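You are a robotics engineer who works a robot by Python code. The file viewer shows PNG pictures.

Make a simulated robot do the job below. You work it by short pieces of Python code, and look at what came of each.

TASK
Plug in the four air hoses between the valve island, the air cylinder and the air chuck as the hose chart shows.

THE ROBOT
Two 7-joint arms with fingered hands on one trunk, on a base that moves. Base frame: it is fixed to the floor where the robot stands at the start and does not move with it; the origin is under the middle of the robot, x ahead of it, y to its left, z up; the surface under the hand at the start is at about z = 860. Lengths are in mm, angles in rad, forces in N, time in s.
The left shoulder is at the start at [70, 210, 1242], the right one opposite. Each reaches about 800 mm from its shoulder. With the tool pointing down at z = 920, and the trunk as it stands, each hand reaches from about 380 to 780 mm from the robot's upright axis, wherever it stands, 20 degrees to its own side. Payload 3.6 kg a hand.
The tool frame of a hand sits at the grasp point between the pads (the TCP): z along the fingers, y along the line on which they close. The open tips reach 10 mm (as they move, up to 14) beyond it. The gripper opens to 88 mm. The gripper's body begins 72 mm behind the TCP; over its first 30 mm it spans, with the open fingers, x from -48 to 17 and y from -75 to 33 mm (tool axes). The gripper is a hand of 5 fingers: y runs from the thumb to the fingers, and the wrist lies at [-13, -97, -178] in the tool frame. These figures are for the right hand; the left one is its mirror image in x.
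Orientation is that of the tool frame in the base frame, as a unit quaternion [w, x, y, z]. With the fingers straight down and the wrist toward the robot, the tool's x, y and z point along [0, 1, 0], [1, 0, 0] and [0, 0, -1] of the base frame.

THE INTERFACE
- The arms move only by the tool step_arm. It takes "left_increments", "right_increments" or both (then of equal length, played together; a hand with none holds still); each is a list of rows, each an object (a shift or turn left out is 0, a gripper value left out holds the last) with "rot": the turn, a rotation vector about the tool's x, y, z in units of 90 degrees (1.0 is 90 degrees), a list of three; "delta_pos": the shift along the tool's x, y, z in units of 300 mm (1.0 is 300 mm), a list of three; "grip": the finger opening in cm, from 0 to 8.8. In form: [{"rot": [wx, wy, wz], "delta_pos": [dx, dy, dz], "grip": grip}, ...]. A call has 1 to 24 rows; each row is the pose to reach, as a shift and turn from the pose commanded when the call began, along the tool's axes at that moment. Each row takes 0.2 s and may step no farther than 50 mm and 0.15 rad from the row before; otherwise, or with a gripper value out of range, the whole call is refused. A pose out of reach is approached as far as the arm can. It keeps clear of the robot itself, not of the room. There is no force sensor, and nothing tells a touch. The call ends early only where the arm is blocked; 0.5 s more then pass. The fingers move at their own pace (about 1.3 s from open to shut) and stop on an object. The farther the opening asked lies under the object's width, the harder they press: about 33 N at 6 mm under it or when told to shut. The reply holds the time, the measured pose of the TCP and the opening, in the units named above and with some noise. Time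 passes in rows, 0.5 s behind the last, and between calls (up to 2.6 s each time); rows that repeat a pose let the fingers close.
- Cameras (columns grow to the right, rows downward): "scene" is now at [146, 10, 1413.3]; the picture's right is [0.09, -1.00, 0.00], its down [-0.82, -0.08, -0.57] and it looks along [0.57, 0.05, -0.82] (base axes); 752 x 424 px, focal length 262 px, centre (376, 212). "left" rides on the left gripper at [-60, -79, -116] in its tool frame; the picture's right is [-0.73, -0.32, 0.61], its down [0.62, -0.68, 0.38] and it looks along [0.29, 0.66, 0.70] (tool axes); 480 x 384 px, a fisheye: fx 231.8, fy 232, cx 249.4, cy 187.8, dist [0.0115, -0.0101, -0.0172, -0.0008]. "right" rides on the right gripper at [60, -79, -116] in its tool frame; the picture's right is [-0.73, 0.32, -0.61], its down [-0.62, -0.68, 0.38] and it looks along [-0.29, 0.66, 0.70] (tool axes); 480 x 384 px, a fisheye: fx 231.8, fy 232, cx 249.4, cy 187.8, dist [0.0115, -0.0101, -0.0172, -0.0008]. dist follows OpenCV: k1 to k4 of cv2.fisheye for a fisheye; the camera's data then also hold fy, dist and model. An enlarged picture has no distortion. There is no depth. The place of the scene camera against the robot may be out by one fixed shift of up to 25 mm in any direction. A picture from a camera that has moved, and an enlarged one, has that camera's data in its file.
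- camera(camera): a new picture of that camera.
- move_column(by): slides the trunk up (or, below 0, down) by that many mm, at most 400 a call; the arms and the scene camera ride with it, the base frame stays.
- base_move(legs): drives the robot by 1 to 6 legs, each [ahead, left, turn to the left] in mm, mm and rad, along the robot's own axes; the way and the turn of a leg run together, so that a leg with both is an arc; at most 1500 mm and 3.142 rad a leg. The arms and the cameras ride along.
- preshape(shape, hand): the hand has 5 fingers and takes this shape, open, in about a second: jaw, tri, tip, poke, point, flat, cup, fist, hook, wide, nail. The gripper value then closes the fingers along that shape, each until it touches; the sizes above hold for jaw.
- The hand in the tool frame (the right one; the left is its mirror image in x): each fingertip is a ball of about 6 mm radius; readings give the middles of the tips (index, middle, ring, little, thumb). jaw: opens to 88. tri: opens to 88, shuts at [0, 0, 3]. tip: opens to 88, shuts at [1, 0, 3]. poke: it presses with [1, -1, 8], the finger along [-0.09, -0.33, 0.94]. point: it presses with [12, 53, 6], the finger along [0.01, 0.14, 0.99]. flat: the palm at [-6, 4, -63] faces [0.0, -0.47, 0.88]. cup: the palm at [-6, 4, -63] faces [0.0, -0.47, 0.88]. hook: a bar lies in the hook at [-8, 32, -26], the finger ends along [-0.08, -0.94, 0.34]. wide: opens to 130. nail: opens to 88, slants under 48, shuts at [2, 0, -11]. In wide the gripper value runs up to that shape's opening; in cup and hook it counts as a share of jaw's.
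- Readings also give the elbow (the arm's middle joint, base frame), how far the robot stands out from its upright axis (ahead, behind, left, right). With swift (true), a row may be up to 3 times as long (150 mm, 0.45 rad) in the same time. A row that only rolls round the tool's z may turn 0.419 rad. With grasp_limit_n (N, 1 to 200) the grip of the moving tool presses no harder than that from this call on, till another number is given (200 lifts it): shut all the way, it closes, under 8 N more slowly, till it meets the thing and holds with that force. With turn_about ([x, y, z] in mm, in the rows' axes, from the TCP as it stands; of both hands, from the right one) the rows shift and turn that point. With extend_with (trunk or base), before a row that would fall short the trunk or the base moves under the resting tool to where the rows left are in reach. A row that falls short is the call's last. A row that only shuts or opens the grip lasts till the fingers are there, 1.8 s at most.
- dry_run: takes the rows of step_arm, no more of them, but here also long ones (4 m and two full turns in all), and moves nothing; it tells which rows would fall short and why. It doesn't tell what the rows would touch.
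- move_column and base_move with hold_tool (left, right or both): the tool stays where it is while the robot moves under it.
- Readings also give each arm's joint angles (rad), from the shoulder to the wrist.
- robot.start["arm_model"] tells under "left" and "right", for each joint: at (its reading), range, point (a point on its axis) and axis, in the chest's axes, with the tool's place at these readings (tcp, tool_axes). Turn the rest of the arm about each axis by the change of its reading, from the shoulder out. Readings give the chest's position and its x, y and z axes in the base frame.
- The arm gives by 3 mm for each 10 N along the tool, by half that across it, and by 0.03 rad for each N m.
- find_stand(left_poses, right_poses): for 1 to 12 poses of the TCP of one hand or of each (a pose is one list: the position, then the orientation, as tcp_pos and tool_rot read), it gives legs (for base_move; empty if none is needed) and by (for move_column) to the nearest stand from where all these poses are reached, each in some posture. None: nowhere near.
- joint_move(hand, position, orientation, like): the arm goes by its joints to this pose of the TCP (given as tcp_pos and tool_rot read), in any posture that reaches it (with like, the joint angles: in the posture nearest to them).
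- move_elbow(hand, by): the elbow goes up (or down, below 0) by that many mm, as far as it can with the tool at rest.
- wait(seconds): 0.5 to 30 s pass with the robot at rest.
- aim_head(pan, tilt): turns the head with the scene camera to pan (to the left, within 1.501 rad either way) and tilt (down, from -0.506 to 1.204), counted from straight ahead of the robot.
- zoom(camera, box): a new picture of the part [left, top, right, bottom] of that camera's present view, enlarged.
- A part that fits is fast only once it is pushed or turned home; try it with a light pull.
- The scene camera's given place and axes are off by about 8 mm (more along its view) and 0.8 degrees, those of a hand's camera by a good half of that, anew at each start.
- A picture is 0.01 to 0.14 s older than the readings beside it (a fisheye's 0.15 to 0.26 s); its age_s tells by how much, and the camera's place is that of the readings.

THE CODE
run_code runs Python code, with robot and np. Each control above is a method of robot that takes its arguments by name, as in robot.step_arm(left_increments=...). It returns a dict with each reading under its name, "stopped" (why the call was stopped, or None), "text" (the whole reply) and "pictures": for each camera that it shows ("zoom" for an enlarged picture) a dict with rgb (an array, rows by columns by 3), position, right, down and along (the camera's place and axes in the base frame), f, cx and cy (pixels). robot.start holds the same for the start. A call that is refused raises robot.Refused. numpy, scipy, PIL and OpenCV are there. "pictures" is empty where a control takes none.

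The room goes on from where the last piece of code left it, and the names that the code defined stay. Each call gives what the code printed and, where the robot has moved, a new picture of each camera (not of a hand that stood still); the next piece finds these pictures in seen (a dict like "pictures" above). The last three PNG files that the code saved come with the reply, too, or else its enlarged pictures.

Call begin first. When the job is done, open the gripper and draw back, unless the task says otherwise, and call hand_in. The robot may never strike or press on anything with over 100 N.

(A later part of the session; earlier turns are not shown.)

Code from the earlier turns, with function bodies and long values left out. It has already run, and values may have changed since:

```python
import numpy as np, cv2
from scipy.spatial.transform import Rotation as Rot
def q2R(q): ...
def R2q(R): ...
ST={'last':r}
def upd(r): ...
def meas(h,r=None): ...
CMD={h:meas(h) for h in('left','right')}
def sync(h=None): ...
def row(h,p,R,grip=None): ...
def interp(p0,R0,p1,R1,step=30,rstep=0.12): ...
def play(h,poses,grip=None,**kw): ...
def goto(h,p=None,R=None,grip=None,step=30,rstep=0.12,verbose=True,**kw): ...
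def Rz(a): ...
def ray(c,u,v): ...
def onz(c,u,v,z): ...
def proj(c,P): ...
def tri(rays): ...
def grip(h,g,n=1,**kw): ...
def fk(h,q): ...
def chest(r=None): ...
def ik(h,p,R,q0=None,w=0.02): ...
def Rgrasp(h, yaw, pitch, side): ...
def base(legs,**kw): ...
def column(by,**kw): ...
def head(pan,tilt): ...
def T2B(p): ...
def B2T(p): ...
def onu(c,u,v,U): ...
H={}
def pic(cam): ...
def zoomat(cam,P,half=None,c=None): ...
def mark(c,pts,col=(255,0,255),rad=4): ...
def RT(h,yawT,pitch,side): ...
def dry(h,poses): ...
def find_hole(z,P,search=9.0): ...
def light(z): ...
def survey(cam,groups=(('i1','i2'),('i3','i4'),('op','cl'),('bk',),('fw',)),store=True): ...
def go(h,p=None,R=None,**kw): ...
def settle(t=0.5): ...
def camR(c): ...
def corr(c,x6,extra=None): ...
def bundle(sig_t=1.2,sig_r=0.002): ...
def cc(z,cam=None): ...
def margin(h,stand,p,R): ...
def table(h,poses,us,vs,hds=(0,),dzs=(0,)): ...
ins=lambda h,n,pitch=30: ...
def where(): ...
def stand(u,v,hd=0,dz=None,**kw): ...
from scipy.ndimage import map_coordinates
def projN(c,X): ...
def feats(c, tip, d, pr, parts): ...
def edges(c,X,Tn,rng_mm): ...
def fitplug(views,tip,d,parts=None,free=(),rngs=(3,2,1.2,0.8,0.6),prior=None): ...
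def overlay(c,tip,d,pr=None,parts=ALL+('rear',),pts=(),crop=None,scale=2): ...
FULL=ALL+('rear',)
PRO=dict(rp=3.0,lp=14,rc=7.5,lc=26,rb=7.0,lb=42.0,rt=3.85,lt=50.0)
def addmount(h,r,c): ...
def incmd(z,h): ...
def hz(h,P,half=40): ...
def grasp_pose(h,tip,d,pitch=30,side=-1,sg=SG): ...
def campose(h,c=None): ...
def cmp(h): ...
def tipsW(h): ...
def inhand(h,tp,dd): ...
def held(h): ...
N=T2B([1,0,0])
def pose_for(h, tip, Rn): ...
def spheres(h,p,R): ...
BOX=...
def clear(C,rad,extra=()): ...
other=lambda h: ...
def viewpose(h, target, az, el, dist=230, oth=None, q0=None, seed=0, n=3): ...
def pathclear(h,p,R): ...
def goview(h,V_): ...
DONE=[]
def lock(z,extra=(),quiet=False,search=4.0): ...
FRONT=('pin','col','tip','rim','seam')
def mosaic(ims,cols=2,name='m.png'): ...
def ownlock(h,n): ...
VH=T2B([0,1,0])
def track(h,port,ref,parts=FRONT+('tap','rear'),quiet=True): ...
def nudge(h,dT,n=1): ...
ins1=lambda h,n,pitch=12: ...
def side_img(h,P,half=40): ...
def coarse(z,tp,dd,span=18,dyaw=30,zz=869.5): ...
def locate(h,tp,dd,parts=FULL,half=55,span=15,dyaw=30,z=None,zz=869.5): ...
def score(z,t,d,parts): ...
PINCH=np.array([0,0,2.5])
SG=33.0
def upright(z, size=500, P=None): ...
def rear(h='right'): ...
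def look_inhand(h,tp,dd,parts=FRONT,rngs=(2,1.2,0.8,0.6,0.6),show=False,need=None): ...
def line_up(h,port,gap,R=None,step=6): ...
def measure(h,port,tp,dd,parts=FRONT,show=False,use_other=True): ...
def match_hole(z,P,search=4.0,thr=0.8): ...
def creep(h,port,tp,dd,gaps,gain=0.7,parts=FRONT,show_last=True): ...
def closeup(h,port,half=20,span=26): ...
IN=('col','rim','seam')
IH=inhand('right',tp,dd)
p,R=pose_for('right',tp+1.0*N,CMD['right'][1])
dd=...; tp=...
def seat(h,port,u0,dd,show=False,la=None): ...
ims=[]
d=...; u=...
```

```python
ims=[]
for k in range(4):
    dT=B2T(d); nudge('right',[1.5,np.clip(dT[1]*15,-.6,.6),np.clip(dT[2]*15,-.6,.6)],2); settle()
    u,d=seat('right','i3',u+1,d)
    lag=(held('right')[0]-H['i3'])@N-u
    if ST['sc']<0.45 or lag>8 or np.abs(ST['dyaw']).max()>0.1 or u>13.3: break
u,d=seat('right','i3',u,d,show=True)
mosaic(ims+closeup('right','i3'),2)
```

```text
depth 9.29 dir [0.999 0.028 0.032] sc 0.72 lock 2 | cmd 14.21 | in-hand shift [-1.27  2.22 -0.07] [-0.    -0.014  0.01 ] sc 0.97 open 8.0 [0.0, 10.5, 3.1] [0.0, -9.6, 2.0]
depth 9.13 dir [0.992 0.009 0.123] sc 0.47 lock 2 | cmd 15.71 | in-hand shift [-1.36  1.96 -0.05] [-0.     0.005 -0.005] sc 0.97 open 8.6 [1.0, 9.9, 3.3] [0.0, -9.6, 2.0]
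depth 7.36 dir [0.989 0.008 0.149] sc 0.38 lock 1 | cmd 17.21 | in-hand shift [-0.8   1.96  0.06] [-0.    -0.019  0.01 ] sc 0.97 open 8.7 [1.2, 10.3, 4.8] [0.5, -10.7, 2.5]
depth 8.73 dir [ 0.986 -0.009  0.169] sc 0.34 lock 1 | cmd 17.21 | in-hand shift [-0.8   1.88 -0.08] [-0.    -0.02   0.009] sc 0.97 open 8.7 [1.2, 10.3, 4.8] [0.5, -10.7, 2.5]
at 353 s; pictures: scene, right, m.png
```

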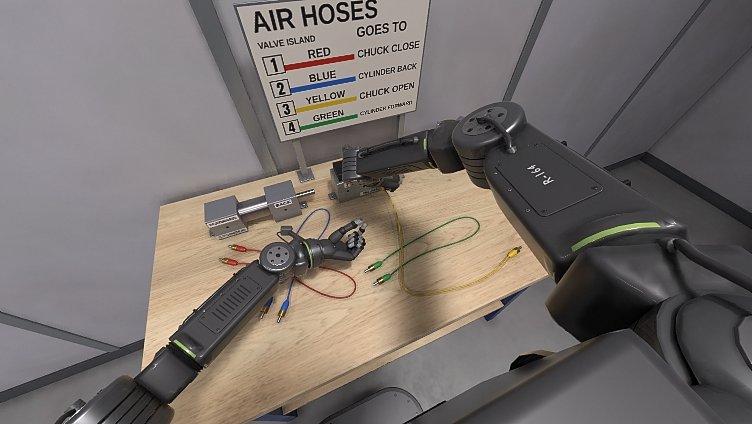

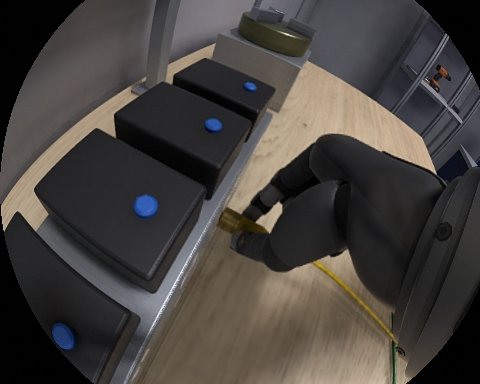

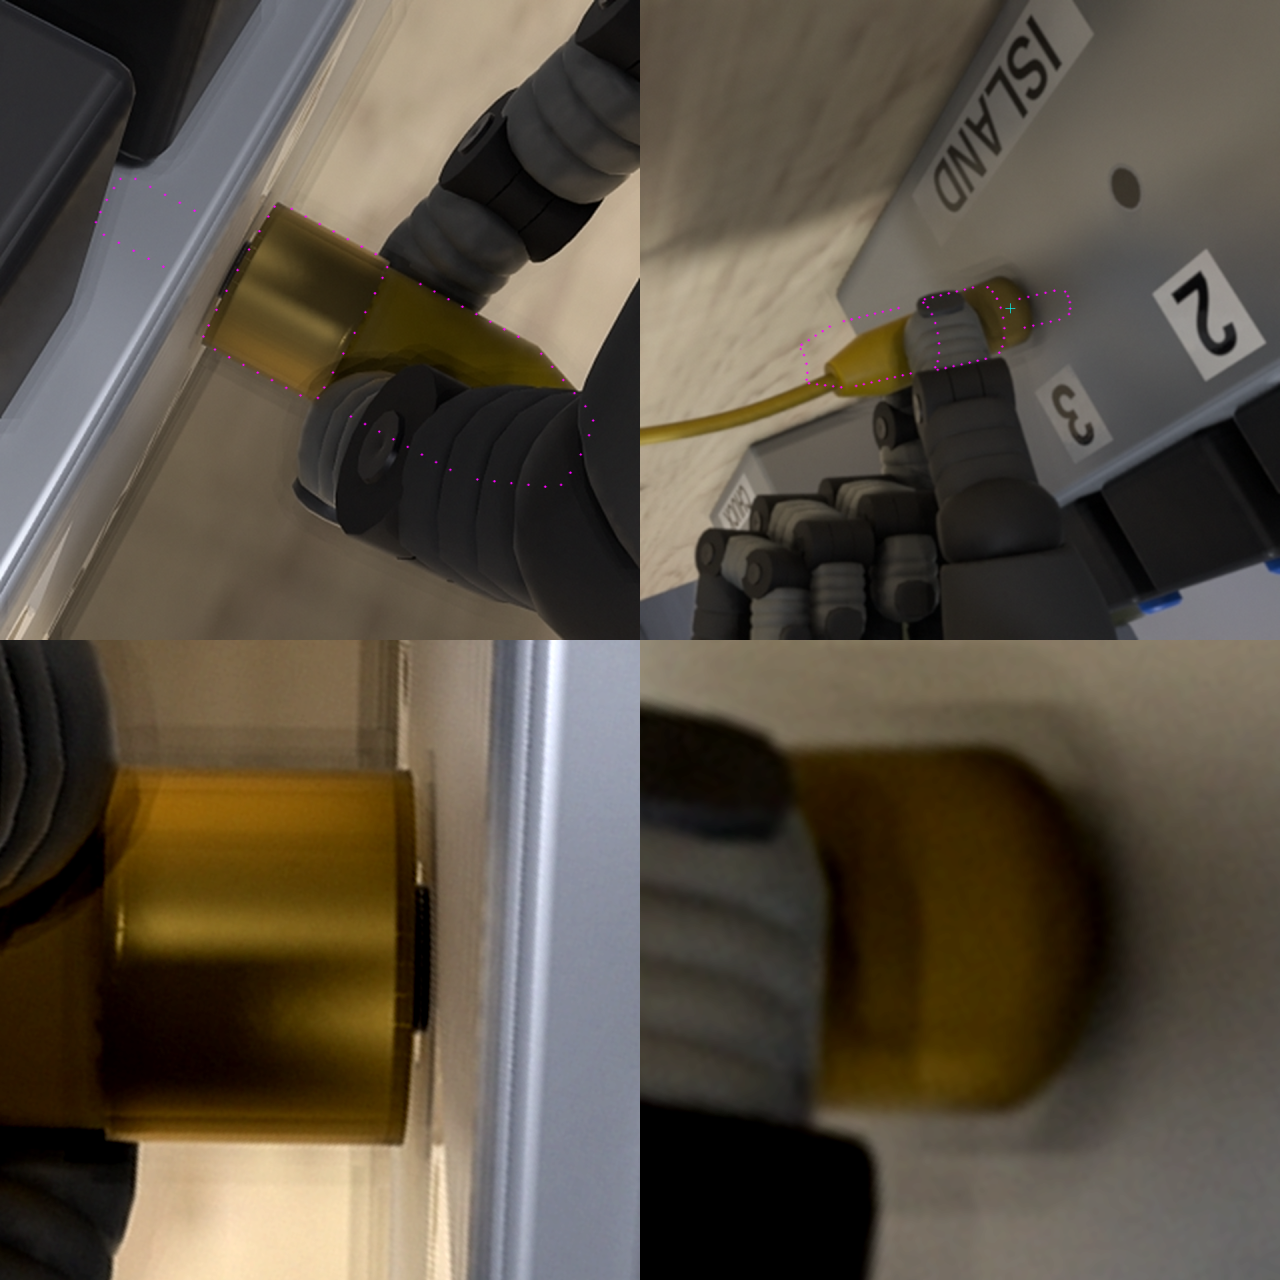

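```python
def seat(h,port,show=False,extra=''):
    la=lock(cc(zoomat(other(h),H[port]-20*N,42)),quiet=True)
    if la['nlock']==0 and ST.get('lockx') is not None: la=relock(la)
    pa=IN+('tap','rear'); best=None; tc,dc=held(h); uc=(tc-H[port])@N
    def pri(t,d):
        k=((t-H[port])@N)/(d@N); e=B2T(t-k*d-H[port]); return np.tile([e[1]*0.1,e[2]*0.03,(d@VH)*1.5,d[2]*0.5],20)
    for u0 in np.arange(min(14,uc+1),max(-3,min(uc,14)-9),-1.5):
        t,d,pr,e=fitplug([la],H[port]+u0*N,N+[0,0,0.015],parts=[pa],rngs=(1.3,0.8,0.6),prior=pri); sc_=score(la,t,d,pa)
        if best is None or sc_>best[0]: best=(sc_,t,d)
        if sc_>0.72: break
    sc_,t,d=best; u=(t-H[port])@N
    zo=hz(h,CMD[h][0]+10*N,44); bo=None; w=np.cross(dc,zo['position']-tc); w/=np.linalg.norm(w)
    for du,dw in[(0,0),(-1.5,0),(0,1.5),(0,-1.5),(-1.5,1.5),(-1.5,-1.5),(1.5,0),(-3,0),(-3,1.5),(-3,-1.5),(1.5,1.5),(1.5,-1.5),(-4.5,0),(3,0)]:
        t0=tc+du*dc+dw*w; los=t0-zo['position']; los/=np.linalg.norm(los)
        t2,d2,pr,e=fitplug([zo],t0,dc,parts=[IN],rngs=(1.5,1.0,0.6),prior=lambda t,d:np.tile([((t-t0)@los)*0.02,((d-dc)@los)*2],10)); s2=score(zo,t2,d2,IN)
        if bo is None or s2>bo[0]: bo=(s2,t2,d2)
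        if s2>0.85: break
    ST['slip']=B2T(bo[1]-SG*bo[2]-tc+SG*dc); ST['sc']=min(sc_,bo[0]); ST['dyaw']=B2T(bo[2]-dc)
    print(extra,'depth %.2f'%u,'dir',B2T(d)[1:],'sc %.2f lock %d'%(sc_,la['nlock']),'| cmd %.2f'%uc,'| shift',ST['slip'].round(1),ST['dyaw'][1:],'sc %.2f'%bo[0],'open',ST['last'][h+'_opening'])
    if show:
        ims.append(cv2.resize(overlay(zo,bo[1],bo[2]),(640,640),interpolation=cv2.INTER_AREA)); ims.append(cv2.resize(overlay(la,t,d,pts=[H[port]]),(640,640),interpolation=cv2.INTER_AREA))
    return u,d
ims=[]
u,d=seat('right','i3')
for k in range(2):
    nudge('right',[1.3,0,0],2); settle(); u,d=seat('right','i3',extra='push')
ims+=closeup('right','i3')[:1]
for k in range(4):
    nudge('right',[-2.2,0,0],2); settle(); u,d=seat('right','i3',extra='pull')
    if u<12.3: break
ims+=closeup('right','i3')[:1]
mosaic(ims,2)
```

```text
depth 13.77 dir [-0.003 -0.003] sc 0.72 lock 1 | cmd 17.21 | shift [-0.8  1.9 -0. ] [-0.018  0.011] sc 0.97 open 8.7
push depth 14.16 dir [ 0.018 -0.016] sc 0.72 lock 1 | cmd 18.51 | shift [-0.9  1.9 -0.1] [-0.008  0.   ] sc 0.97 open 8.6
push depth 14.49 dir [ 0.009 -0.009] sc 0.72 lock 1 | cmd 19.81 | shift [-1.2  1.8 -0.2] [-0.011  0.01 ] sc 0.97 open 8.6
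pull depth 14.54 dir [ 0.015 -0.006] sc 0.74 lock 1 | cmd 17.61 | shift [-0.6  1.9 -0.2] [-0.011  0.006] sc 1.00 open 8.6
pull depth 14.52 dir [ 0.001 -0.006] sc 0.68 lock 1 | cmd 15.41 | shift [-0.   2.1 -0.5] [-0.02   0.007] sc 0.94 open 8.0
pull depth 14.42 dir [-0.008  0.001] sc 0.72 lock 1 | cmd 13.21 | shift [ 0.5  2.1 -0.2] [-0.028  0.006] sc 0.91 open 8.1
pull depth 12.34 dir [-0.002  0.028] sc 0.34 lock 1 | cmd 11.01 | shift [ 1.3  2.1 -0.3] [-0.033  0.004] sc 0.78 open 7.6
at 361 s; pictures: scene, m.png
```

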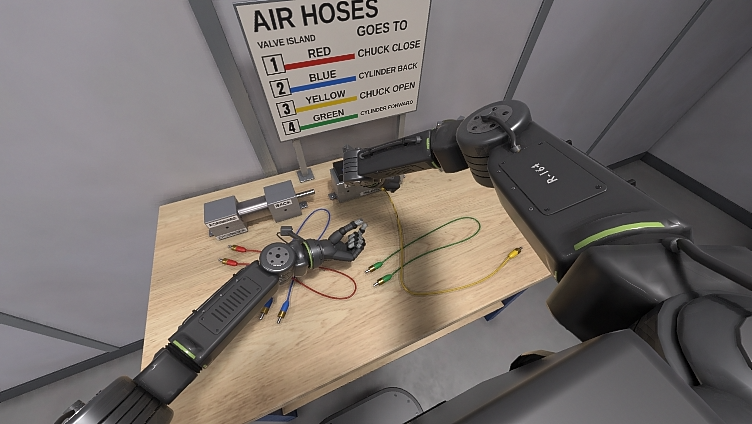

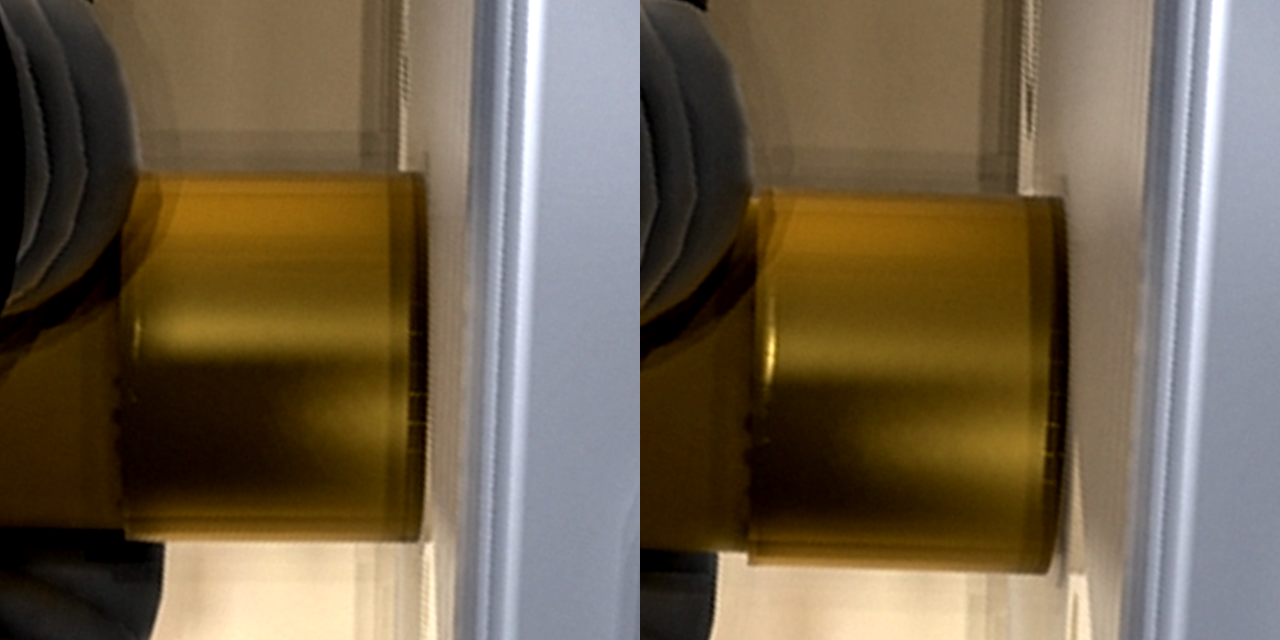

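```python
ims=[]
nudge('right',[4.5,0,0],3); settle()
def release(h,port,g=2.6):
    grip(h,g); settle()
    p,R=CMD[h]; go(h,p+T2B([-10,0,28]),step=8,verbose=False); go(h,p+T2B([-45,0,75]),step=15,verbose=False); settle()
    DONE.append(port)
    BOX.append(((640,683),tuple(B2T(H[port])[1]+np.array([-8,8])),(893,912)))
release('right','i3')
def verify(cam,port):
    la=lock(cc(zoomat(cam,H[port]-15*N,42 if cam!='scene' else None)),quiet=True); pa=IN+('body','tap','rear')
    def pri(t,d):
        k=((t-H[port])@N)/(d@N); e=B2T(t-k*d-H[port]); return np.tile([e[1]*0.1,e[2]*0.03,(d@VH)*1.5,d[2]*0.5],20)
    best=None
    for u0 in(14,12.5,11,9.5,8):
        t,d,pr,e=fitplug([la],H[port]+u0*N,N,parts=[pa],rngs=(1.3,0.8,0.6),prior=pri); sc_=score(la,t,d,pa)
        if best is None or sc_>best[0]: best=(sc_,t,d)
    sc_,t,d=best; print(port,'depth %.2f'%((t-H[port])@N),B2T(d),'sc %.2f'%sc_,'locks',la['nlock'])
    return cv2.resize(la['rgb'],None,fx=1.4,fy=1.4,interpolation=cv2.INTER_CUBIC)
mosaic([verify('left','i3')[::-1,::-1],verify('right','i3')],2)
```

```text
i3 depth 14.59 [1.    0.007 0.001] sc 0.95 locks 4
i3 depth 13.93 [ 0.999 -0.025  0.021] sc 0.98 locks 0
at 367 s; pictures: scene, right, m.png
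```

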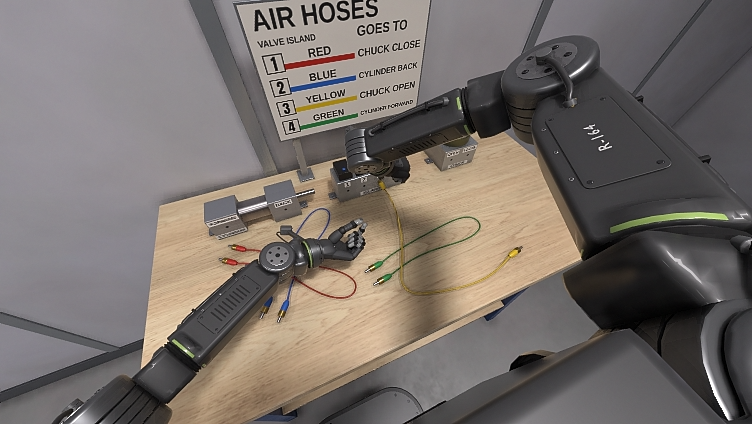

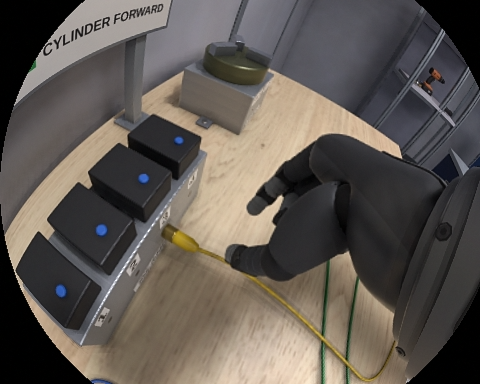

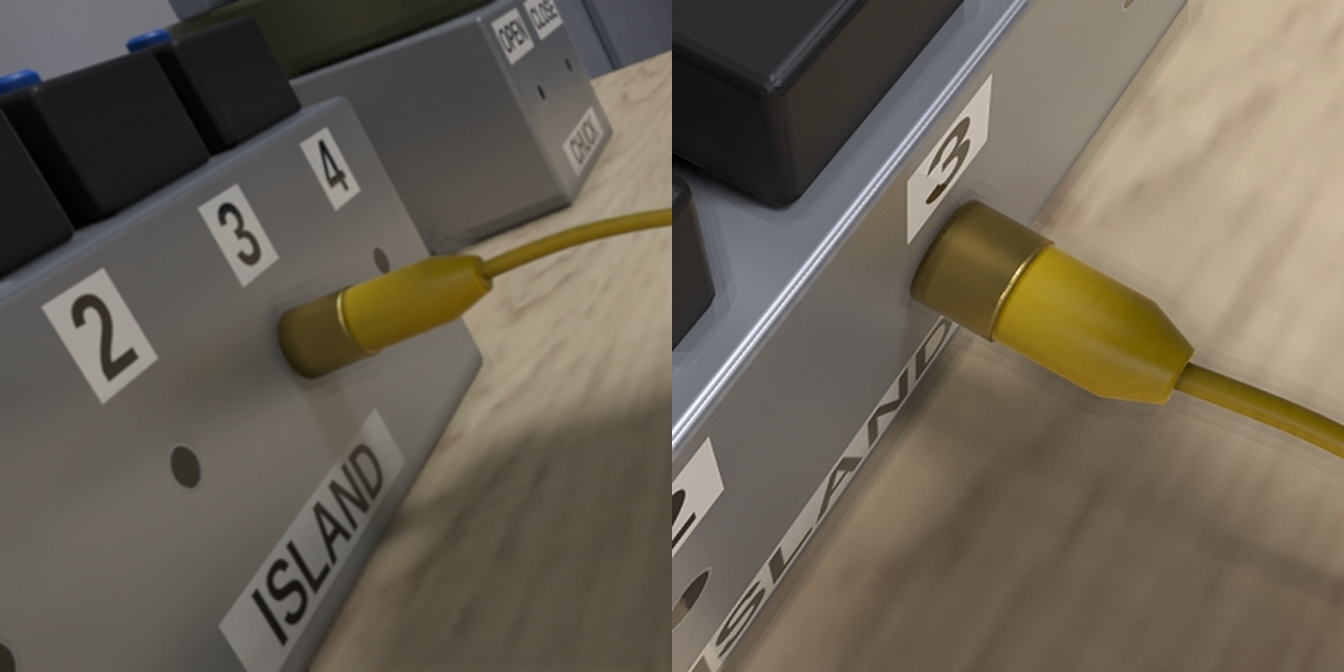

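```python
def park(h,z=1080,fwd=480,side=330):
    u,v,hd,dz=where(); sg=1 if h=='left' else -1
    p,R=CMD[h]
    if p[2]<1000: go(h,p+T2B([-15,sg*25,1010-p[2]]),verbose=False)
    go(h,T2B([u+fwd,v+sg*side,z+dz]),RT(h,sg*80,5,-1),verbose=False)
park('left'); 
go('right',T2B([540,130,1050]),RT('right',50,10,1),verbose=False)
park('right')
head(-0.25,1.0)
g1=locate('scene',T2B([440,301,869.5]),T2B([-0.184,0.983,0])); g2=locate('scene',T2B([401,295,869.5]),T2B([-0.16,0.987,0]))
def insp(h,n,pitch=20): return [(H[n]-T2B([50,0,-10]),RT(h,0,pitch,1)),(H[n]-T2B([19,0,0]),RT(h,0,pitch,1))]
G,Rg=grasp_pose('right',*g1[:2],20,1,SG)
table('right',[(G+[0,0,60],Rg),(G,Rg)]+insp('right','i4'),(-60,30),(250,330,410,490),dzs=(40,))
mosaic([overlay(g1[2],*g1[:2],crop=500),overlay(g2[2],*g2[:2],crop=500)])
```

```text
plug [440.027 303.992 869.98 ] [-0.16   0.987  0.021] coarse 0.69 score 0.91 0.017
plug [401.42  297.658 870.138] [-0.143  0.989  0.027] coarse 0.68 score 0.91 0.021
hd 0 dz 40 v (250, 330, 410, 490)
  u -60 0.49 0.55  --   --  | 0.56 0.63 0.16  --  | 0.63 0.76 0.21  --  | 0.68 0.82 0.29  -- 
  u 30 0.32 0.39 0.05 0.09 | 0.33 0.49 0.09 0.12 | 0.31 0.46 0.11 0.14 | 0.36 0.51 0.15 0.20
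at 381 s; pictures: scene, right, left, m.png
```

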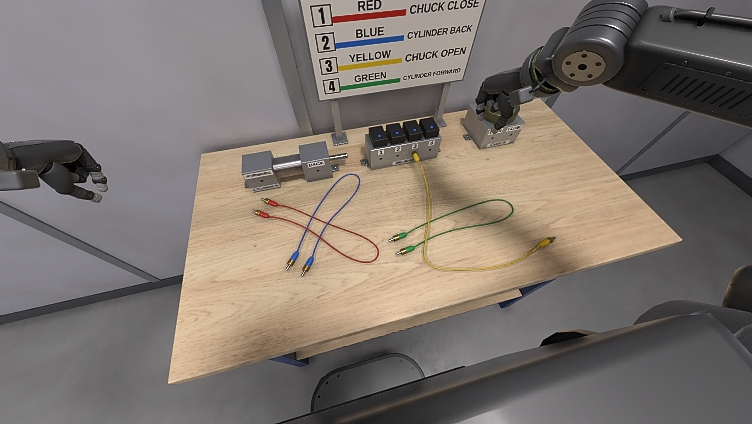

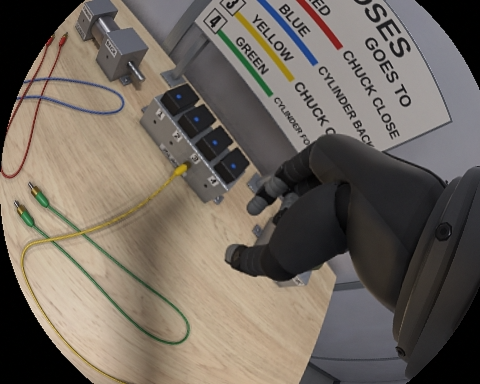

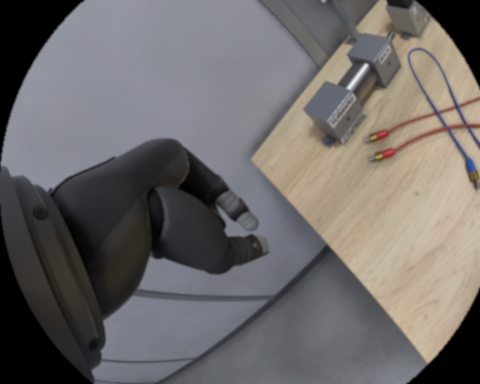

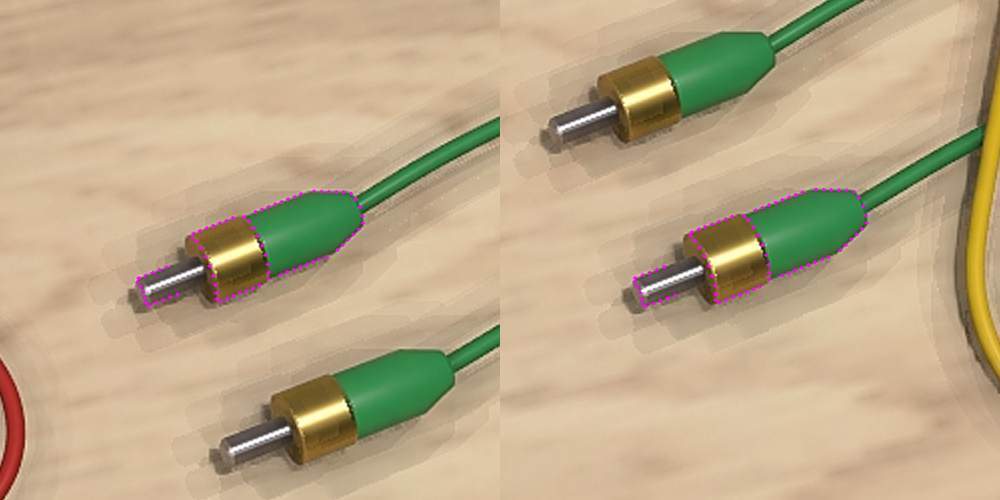

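```python
def hover(h,tp,dd,pitch=20,dz=45):
    G,Rg=grasp_pose(h,tp,dd,pitch,1,SG)
    go(h,G+[0,0,110],Rg,grip=2.5,verbose=False); go(h,G+[0,0,dz],Rg,step=20); settle()
    tp,dd,z=locate(h,tp,dd,span=8,dyaw=12,half=50); assert score(z,tp,dd,FULL)>0.55
    ims.append(cv2.resize(overlay(z,tp,dd),(500,500),interpolation=cv2.INTER_AREA))
    return tp,dd
def pick(h,tp,dd,pitch=20):
    global IH
    G,Rg=grasp_pose(h,tp,dd,pitch,1,SG)
    go(h,G+[0,0,18],Rg,step=12,verbose=False); go(h,G+[0,0,6],Rg,step=6,verbose=False); settle()
    tp,dd=look_inhand(h,tp,dd)
    G,Rg=grasp_pose(h,tp,dd,pitch,1,SG)
    go(h,G+[0,0,-1.5],Rg,step=3); settle()
    for k in range(3):
        tp,dd=look_inhand(h,tp,dd,show=False); a,b=inhand(h,tp-SG*dd,dd); R=CMD[h][1]
        e=R@(a-np.array([0,0,1.2]))
        if np.linalg.norm(e[:2])<1.6 and e[2]>-0.6: break
        e[2]=np.clip(e[2],-1.5,0); assert np.linalg.norm(e)<6
        if k<2: play(h,[(CMD[h][0]+e*0.8,R)]); settle()
    grip(h,0.0,grasp_limit_n=5); settle()
    grip(h,0.0,n=3,grasp_limit_n=10); settle(1)
    tp,dd=look_inhand(h,tp,dd,show=True,need=6); IH=inhand(h,tp,dd)
    go(h,CMD[h][0]+[0,0,10],step=4,verbose=False); settle(1)
    tp,dd=look_inhand(h,*held(h),need=6)
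    grip(h,0.0,n=3,grasp_limit_n=14); settle(1.5)
    tp,dd=look_inhand(h,tp,dd,show=True,need=6); IH=inhand(h,tp,dd)
    return tp,dd
ims=[]
try:
    tp,dd=hover('right',*g1[:2]); tp,dd=pick('right',tp,dd)
finally: mosaic(ims,3)
```

```text
right at [500.2 145.8 914.4] err [ 0.546 -2.453 -2.232] rot err [-0.001 -0.003  0.006] open 23.8 q [1.283, 1.121, -2.023, 2.142, 0.265, -0.574, 1.688] t 384.4
plug [431.864 305.449 887.001] [-0.357  0.817  0.453] coarse 0.36 score 0.46 0.063
Traceback (most recent call last):
  File "code56", line 32, in <module>
    finally: mosaic(ims,3)
             ~~~~~~^^^^^^^
  File "code28", line 4, in mosaic
    hh=max(i.shape[0] for i in ims); ww=max(i.shape[1] for i in ims); cols=min(cols,len(ims))
ValueError: max() iterable argument is empty
at 385 s; pictures: scene, right, 762_zoom.png
```

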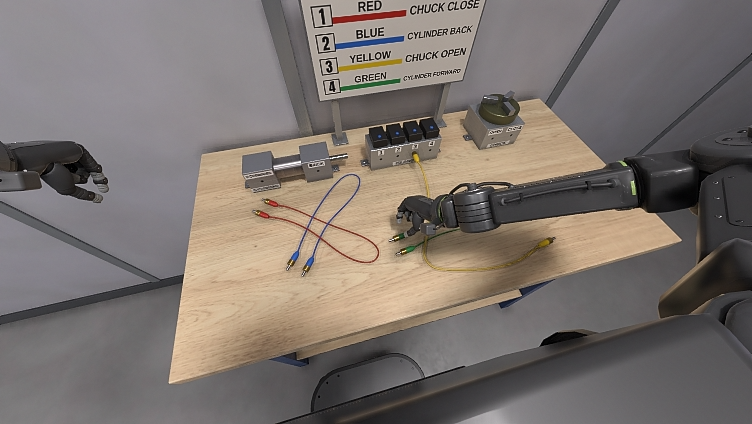

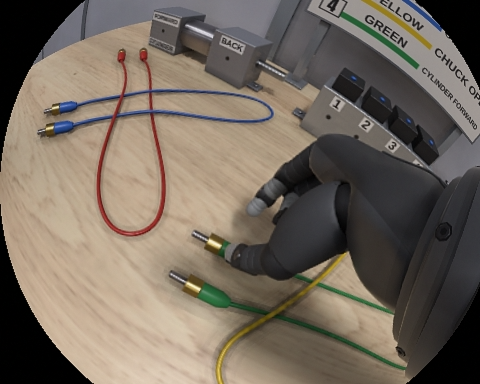

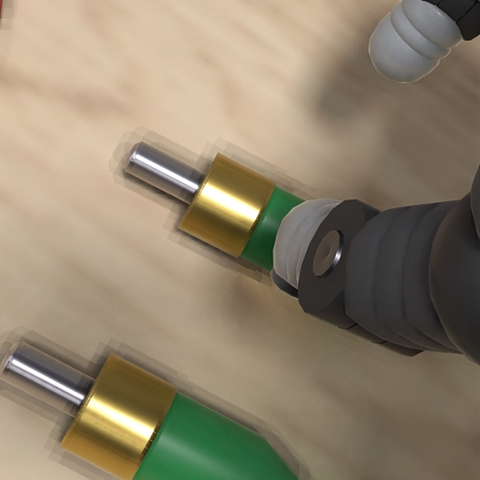

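```python
def hover(h,tp,dd,pitch=20,dz=22):
    G,Rg=grasp_pose(h,tp,dd,pitch,1,SG)
    if np.linalg.norm((CMD[h][0]-G)[:2])>15: go(h,G+[0,0,110],Rg,grip=2.5,verbose=False)
    go(h,G+[0,0,dz],Rg,step=20); settle()
    t,d=look_inhand(h,tp,dd,rngs=(3,2,1.2,0.8,0.6,0.6),show=True)
    assert ST['lsc']>0.65 and np.linalg.norm(t-tp)<7 and np.linalg.norm(d-dd)<0.15
    return t,d
def look_inhand(h,tp,dd,parts=FRONT,rngs=(2,1.2,0.8,0.6,0.6),show=False,need=None):
    z=hz(h,tp-22*dd,44); best=None
    p,R=CMD[h]
    for off in([0,0,0],[0,1.5,0],[0,-1.5,0],[1.5,0,0],[-1.5,0,0],[0,3,0],[0,-3,0],[3,0,0],[-3,0,0],[2,2,0],[2,-2,0],[-2,2,0],[-2,-2,0]):
        t0=tp+R@np.array(off); los=t0-z['position']; los/=np.linalg.norm(los)
        pri=lambda t,d:np.tile([((t-t0)@los)*0.004,((d-dd)@los)*0.3],10)
        t,d,pr,e=fitplug([z],t0,dd,parts=[parts],rngs=rngs,prior=pri); sc_=score(z,t,d,parts)
        if np.linalg.norm(t-tp)>8: sc_*=0.5
        if best is None or sc_>best[0]: best=(sc_,t,d)
        if sc_>0.78: break
    sc_,t,d=best; ST['lsc']=sc_
    a,b=inhand(h,t-SG*d,d); ft=ST['last'][h+'_fingertips']; print('inhand',a.round(2),b,'dirT',B2T(d),'score %.2f'%sc_,'open',ST['last'][h+'_opening'],ft[0],ft[4])
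    if show or sc_<0.6: ims.append(cv2.resize(overlay(z,t,d,pts=tipsW(h)),(500,500),interpolation=cv2.INTER_AREA))
    assert sc_>0.55,'poor fit'
    if need: assert ST['last'][h+'_opening']>need and np.linalg.norm(a-PINCH)<6,'plug not held as expected'
    return t,d
ims=[]
try:
    tp,dd=hover('right',*g1[:2]); tp,dd=pick('right',tp,dd)
finally: mosaic(ims,3)
```

```text
right at [500.5 145.  893.2] err [ 0.846 -3.253 -0.432] rot err [ 0.001 -0.001  0.003] open 23.8 q [1.225, 1.086, -2.023, 2.08, 0.176, -0.548, 1.754] t 386.0
inhand [-6.31  0.07 23.01] [ 0.951 -0.003  0.31 ] dirT [-0.162  0.986  0.034] score 0.94 open 23.8 [-0.2, 18.7, 4.6] [-0.4, -19.4, 3.3]
inhand [-4.39  1.04  8.53] [ 0.95  -0.001  0.313] dirT [-0.163  0.986  0.031] score 0.91 open 23.8 [-0.2, 18.7, 4.6] [-0.4, -19.4, 3.3]
right at [499.9 146.  871.3] err [-0.772 -1.17   1.769] rot err [ 0.002 -0.003  0.003] open 23.7 q [1.145, 1.056, -1.99, 2.021, 0.106, -0.527, 1.792] t 389.3
inhand [0.6  0.43 2.44] [ 0.951 -0.002  0.31 ] dirT [-0.165  0.986  0.034] score 0.96 open 24.3 [-0.2, 18.7, 4.6] [0.2, -18.6, 2.3]
inhand [0.46 0.08 2.14] [ 0.951 -0.003  0.309] dirT [-0.166  0.986  0.034] score 0.96 open 24.2 [-0.4, 17.6, 3.1] [-0.4, -19.8, 2.3]
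inhand [0.09 0.29 2.57] [ 0.951 -0.001  0.309] dirT [-0.164  0.986  0.034] score 0.94 open 22.6 [-0.4, 17.6, 3.1] [-0.4, -19.8, 2.3]
inhand [-1.18  0.41  7.52] [ 0.945 -0.039  0.325] dirT [-0.202  0.979  0.018] score 0.81 open 0.6 [0.8, 5.9, 3.9] [1.5, -15.0, 4.2]
Traceback (most recent call last):
  File "code57", line 27, in <module>
    tp,dd=hover('right',*g1[:2]); tp,dd=pick('right',tp,dd)
                                        ~~~~^^^^^^^^^^^^^^^
  File "code56", line 23, in pick
    tp,dd=look_inhand(h,tp,dd,show=True,need=6); IH=inhand(h,tp,dd)
          ~~~~~~~~~~~^^^^^^^^^^^^^^^^^^^^^^^^^^
  File "code57", line 23, in look_inhand
    if need: assert ST['last'][h+'_opening']>need and np.linalg.norm(a-PINCH)<6,'plug not held as expected'
                    ^^^^^^^^^^^^^^^^^^^^^^^^^^^^^^^^^^^^^^^^^^^^^^^^^^^^^^^^^^^
AssertionError: plug not held as expected
at 396 s; pictures: scene, right, m.png
```

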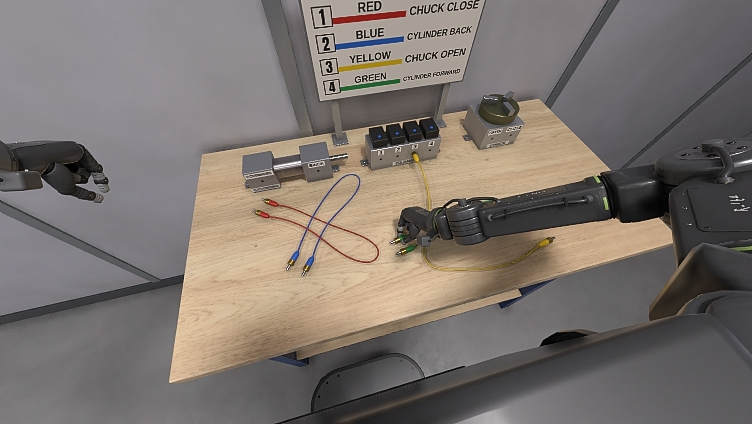

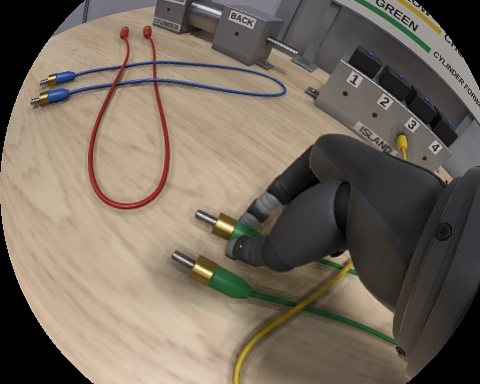

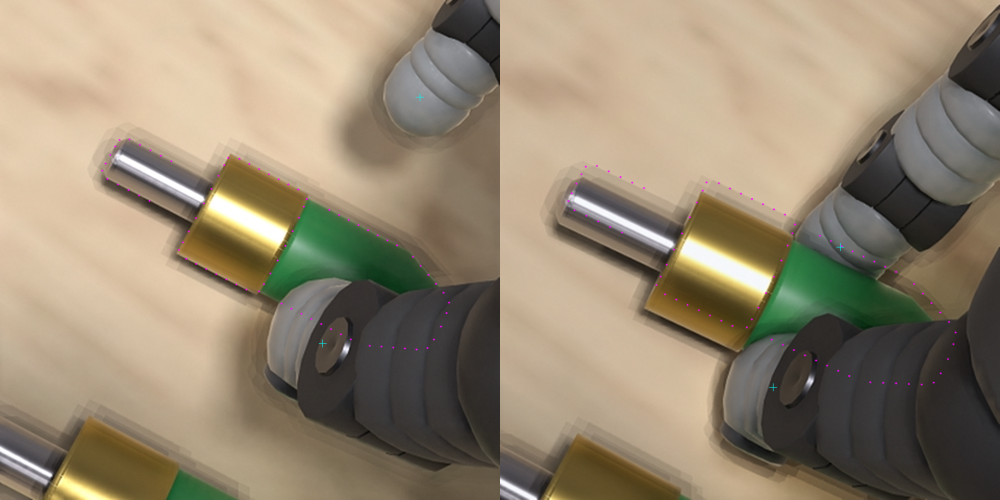

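```python
_feats0=feats
def feats(c,tip,d,pr,parts):
    X,Tn=_feats0(c,tip,d,pr,parts)
    kind=[]
    for nm,n,k in(('pin',10,0),('col',14,1),('body',16,1),('tap',10,1),('tip',5,0),('rim',9,2),('seam',9,0),('rear',5,0)):
        if nm in parts: kind+=[k]*n
    kind=np.array(kind); A=tip+np.outer((X-tip)@d,d); A[kind==2]=X[kind==2]-3*d
    ST['feat']=(kind,A)
    return X,Tn
def edges(c,X,Tn,rng_mm):
    kind,A=ST['feat']
    if 'lab' not in c or 'sat' not in c:
        c['lab']=cv2.GaussianBlur(cv2.cvtColor(c['rgb'],cv2.COLOR_RGB2LAB).astype(np.float32)*np.array([0.5,1.5,1.5],np.float32),(0,0),0.9)
        f=cv2.GaussianBlur(c['rgb'].astype(np.float32),(0,0),1.0); c['sat']=(f.max(2)-f.min(2))/(f.max(2)+6)
    uv=projN(c,X); t=projN(c,X+0.1*Tn)-uv; t/=np.linalg.norm(t,axis=1)[:,None]; n=np.c_[-t[:,1],t[:,0]]
    n*=np.where(((uv-projN(c,A))*n).sum(1)<0,-1,1)[:,None]
    sc_=c['f']/((X.mean(0)-c['position'])@c['along']); R=max(2.5,rng_mm*sc_)
    ks=np.arange(-R,R+0.01,0.25); pts=uv[:,None,:]+ks[None,:,None]*n[:,None,:]-0.5
    prof=np.stack([np.mean([map_coordinates(c['lab'][...,ch],[pts[...,1]+j*t[:,None,1],pts[...,0]+j*t[:,None,0]],order=1,mode='nearest') for j in(-1,0,1)],0) for ch in range(3)],-1)
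    g=np.linalg.norm(prof[:,4:]-prof[:,:-4],axis=-1); kk=ks[2:-2]; w=max(2.5,0.55*sc_)
    S=lambda o:map_coordinates(c['sat'],[pts[:,2:-2,1]+o*n[:,None,1],pts[:,2:-2,0]+o*n[:,None,0]],order=1,mode='nearest')
    si,so=S(-w),S(w); gate=np.clip((si-so-0.05)/0.12,0,1)*np.clip((0.62-so)/0.1,0,1)
    g=g*np.where(kind[:,None]>0,gate,1)
    i=np.argmax(np.minimum(g,12+0.3*g)*np.exp(-0.5*(kk/(R*0.9))**2),1); gm=g[np.arange(len(i)),i]
    Hh,W=c['rgb'].shape[:2]
    ok=(gm>2.0)&(i>0)&(i<len(kk)-1)&(uv[:,0]>3)&(uv[:,0]<W-3)&(uv[:,1]>3)&(uv[:,1]<Hh-3)
    return uv+kk[i][:,None]*n,n,ok,sc_
def close_lift(h,tp,dd):
    global IH
    grip(h,0.0,grasp_limit_n=5); settle()
    grip(h,0.0,n=3,grasp_limit_n=10); settle(1)
    tp,dd=look_inhand(h,tp,dd,show=True,need=5); IH=inhand(h,tp,dd)
    go(h,CMD[h][0]+[0,0,10],step=4,verbose=False); settle(1)
    tp,dd=look_inhand(h,*held(h),need=5)
    grip(h,0.0,n=3,grasp_limit_n=14); settle(1.5)
    tp,dd=look_inhand(h,tp,dd,show=True,need=5); IH=inhand(h,tp,dd)
    return tp,dd
def pick(h,tp,dd,pitch=20):
    G,Rg=grasp_pose(h,tp,dd,pitch,1,SG)
    go(h,G+[0,0,6],Rg,step=6,verbose=False); settle()
    tp,dd=look_inhand(h,tp,dd)
    G,Rg=grasp_pose(h,tp,dd,pitch,1,SG)
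    go(h,G+[0,0,-0.8],Rg,step=3); settle()
    tp,dd=look_inhand(h,tp,dd); a,b=inhand(h,tp-SG*dd,dd); R=CMD[h][1]
    e=R@(a-np.array([0,0,2.0]))
    if np.linalg.norm(e[:2])>1.8 or e[2]<-0.6:
        e[2]=np.clip(e[2],-1.2,0); assert np.linalg.norm(e)<6
        play(h,[(CMD[h][0]+e*0.8,R)]); settle(); tp,dd=look_inhand(h,tp,dd)
    return close_lift(h,tp,dd)
ims=[]
try:
    t_,d_=look_inhand('right',tp,dd,show=True)
    grip('right',2.4); go('right',CMD['right'][0]+[0,0,10],verbose=False); settle()
    tp,dd=look_inhand('right',t_,d_,show=True)
    tp,dd=pick('right',tp,dd)
finally: mosaic(ims,3)
```

```text
inhand [ 0.77 -2.29 -0.25] [0.915 0.012 0.404] dirT [-0.151  0.986 -0.067] score 0.43 open 0.6 [0.8, 5.9, 3.9] [1.5, -15.0, 4.2]
Traceback (most recent call last):
  File "code58", line 53, in <module>
    t_,d_=look_inhand('right',tp,dd,show=True)
          ~~~~~~~~~~~^^^^^^^^^^^^^^^^^^^^^^^^^
  File "code57", line 22, in look_inhand
    assert sc_>0.55,'poor fit'
           ^^^^^^^^
AssertionError: poor fit
at 396 s; pictures: m.png
```

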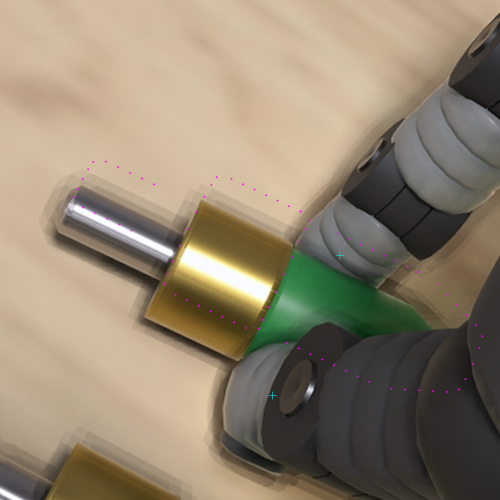

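```python
def look_inhand(h,tp,dd,parts=FRONT,rngs=(2,1.2,0.8,0.6,0.6),show=False,need=None):
    z=hz(h,tp-22*dd,44); best=None
    los=tp-20*dd-z['position']; los/=np.linalg.norm(los); w=np.cross(dd,los); w/=np.linalg.norm(w)
    cand=[]
    for a in np.arange(-4.5,4.6,1.5):
        for b in np.arange(-7.5,7.6,1.5):
            t0=tp+a*dd+b*w; X,Tn=feats(z,t0,dd,PRO,parts); ee,n,ok,sc_=edges(z,X,Tn,1.1); kind=ST['feat'][0]
            cand.append((np.mean(ok[kind>0])+0.3*np.mean(ok[kind==0])-0.01*np.hypot(a,b),t0))
    cand.sort(key=lambda c:-c[0])
    for _,t0 in cand[:5]:
        pri=lambda t,d:np.tile([((t-t0)@los)*0.004,((d-dd)@los)*0.3],10)
        t,d,pr,e=fitplug([z],t0,dd,parts=[parts],rngs=rngs,prior=pri); sc_=score(z,t,d,parts)
        if np.linalg.norm(t-tp)>12: sc_*=0.5
        if best is None or sc_>best[0]: best=(sc_,t,d)
        if sc_>0.8: break
    sc_,t,d=best; ST['lsc']=sc_
    a,b=inhand(h,t-SG*d,d); ft=ST['last'][h+'_fingertips']; print('inhand',a.round(2),b,'dirT',B2T(d),'score %.2f'%sc_,'open',ST['last'][h+'_opening'],ft[0],ft[4])
    if show or sc_<0.6: ims.append(cv2.resize(overlay(z,t,d,pts=tipsW(h)),(500,500),interpolation=cv2.INTER_AREA))
    assert sc_>0.55,'poor fit'
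    if need: assert ST['last'][h+'_opening']>need and np.linalg.norm(a-PINCH)<6,'plug not held as expected'
    return t,d
ims=[]
try:
    t_,d_=look_inhand('right',tp,dd,show=True)
    grip('right',2.4); go('right',CMD['right'][0]+[0,0,10],verbose=False); settle()
    tp,dd=look_inhand('right',t_,d_,show=True)
    tp,dd=pick('right',tp,dd)
finally: mosaic(ims,3)
```

```text
inhand [ 0.32 -5.1   2.68] [ 0.947 -0.037  0.32 ] dirT [-0.199  0.98   0.023] score 0.96 open 0.6 [0.8, 5.9, 3.9] [1.5, -15.0, 4.2]
inhand [-2.64 -0.9   9.44] [ 0.951 -0.017  0.309] dirT [-0.18   0.983  0.035] score 0.94 open 21.8 [0.2, 17.8, 4.1] [-0.1, -19.1, 2.3]
inhand [-2.7   0.61  7.79] [0.95  0.001 0.312] dirT [-0.179  0.983  0.032] score 0.94 open 21.8 [0.2, 17.8, 4.1] [-0.1, -19.1, 2.3]
right at [500.1 146.4 871.3] err [-0.771 -1.326  1.23 ] rot err [-0.001 -0.002 -0.001] open 21.7 q [1.148, 1.059, -1.991, 2.021, 0.12, -0.513, 1.768] t 401.5
inhand [0.37 0.92 2.59] [0.95  0.001 0.312] dirT [-0.178  0.983  0.032] score 0.94 open 24.4 [0.2, 17.8, 4.1] [0.7, -18.7, 1.9]
inhand [ 0.26 -3.14  1.96] [ 0.954 -0.017  0.3  ] dirT [-0.196  0.98   0.044] score 0.94 open 6.6 [0.7, 7.2, 4.1] [0.4, -13.4, 2.7]
inhand [ 0.23 -3.31  1.66] [ 0.957 -0.014  0.29 ] dirT [-0.193  0.98   0.054] score 0.98 open 6.6 [0.7, 7.2, 4.1] [0.4, -13.4, 2.7]
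inhand [ 0.55 -3.26  1.28] [ 0.96  -0.038  0.279] dirT [-0.216  0.974  0.066] score 0.98 open 7.9 [0.7, 7.2, 4.1] [0.4, -13.4, 2.7]
at 410 s; pictures: scene, right, m.png
```

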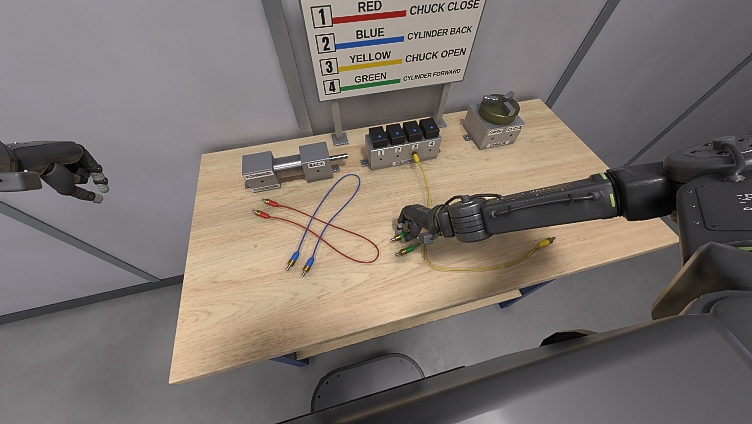

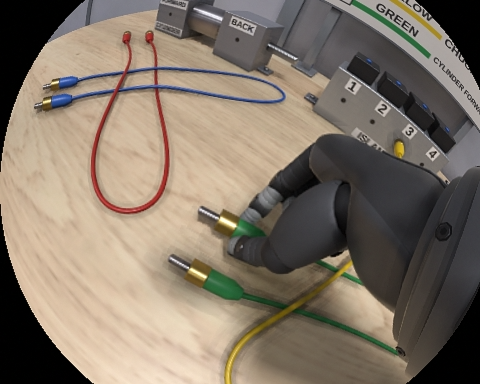

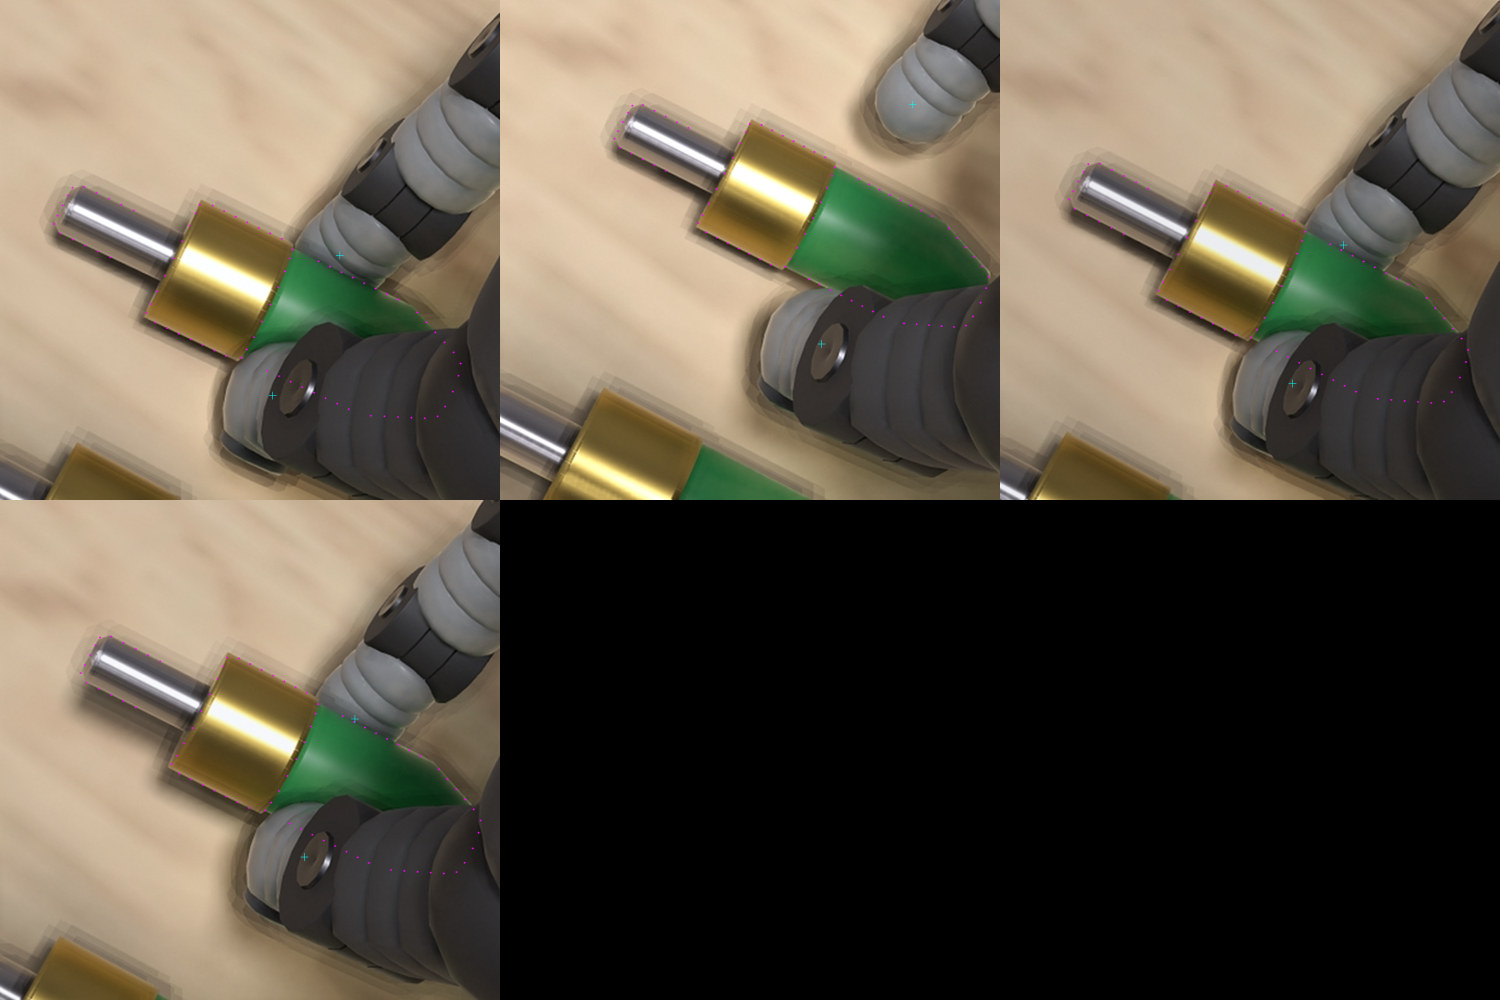

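```python
def carry(h,way,pitch=20):
    for u,v,z,yaw in way:
        go(h,T2B([u,v,z]),RT(h,yaw,pitch,1),step=15,rstep=0.07,verbose=False)
        assert ST['last'][h+'_opening']>3,'lost plug'
    settle()
def standoff(h,port,gap=30,pitch=20):
    global IH
    tp,dd=look_inhand(h,*held(h),need=4); IH=inhand(h,tp,dd)
    p,R=pose_for(h,H[port]-gap*N,RT(h,0,pitch,1)); assert Rot.from_matrix(R@RT(h,0,pitch,1).T).magnitude()<0.25
    go(h,p,R,step=10,rstep=0.05); settle()
ims=[]
try:
    carry('right',[(450,265,925,92),(530,210,935,40),(585,112,930,3)],18)
    standoff('right','i4',30)
finally:
    if ims: mosaic(ims,3)
```

```text
inhand [ 0.65 -2.84  1.22] [0.966 0.028 0.256] dirT [0.998 0.025 0.055] score 0.98 open 7.3 [1.3, 9.1, 4.0] [1.4, -12.9, 3.3]
right at [625.2 -56.6 902. ] err [ 0.036 -0.729 -1.568] rot err [ 0.004 -0.002 -0.002] open 7.3 q [1.398, 0.648, -2.025, 1.337, 0.901, -1.332, 2.625] t 420.7
at 421 s; pictures: scene, right, 840_zoom.png
```

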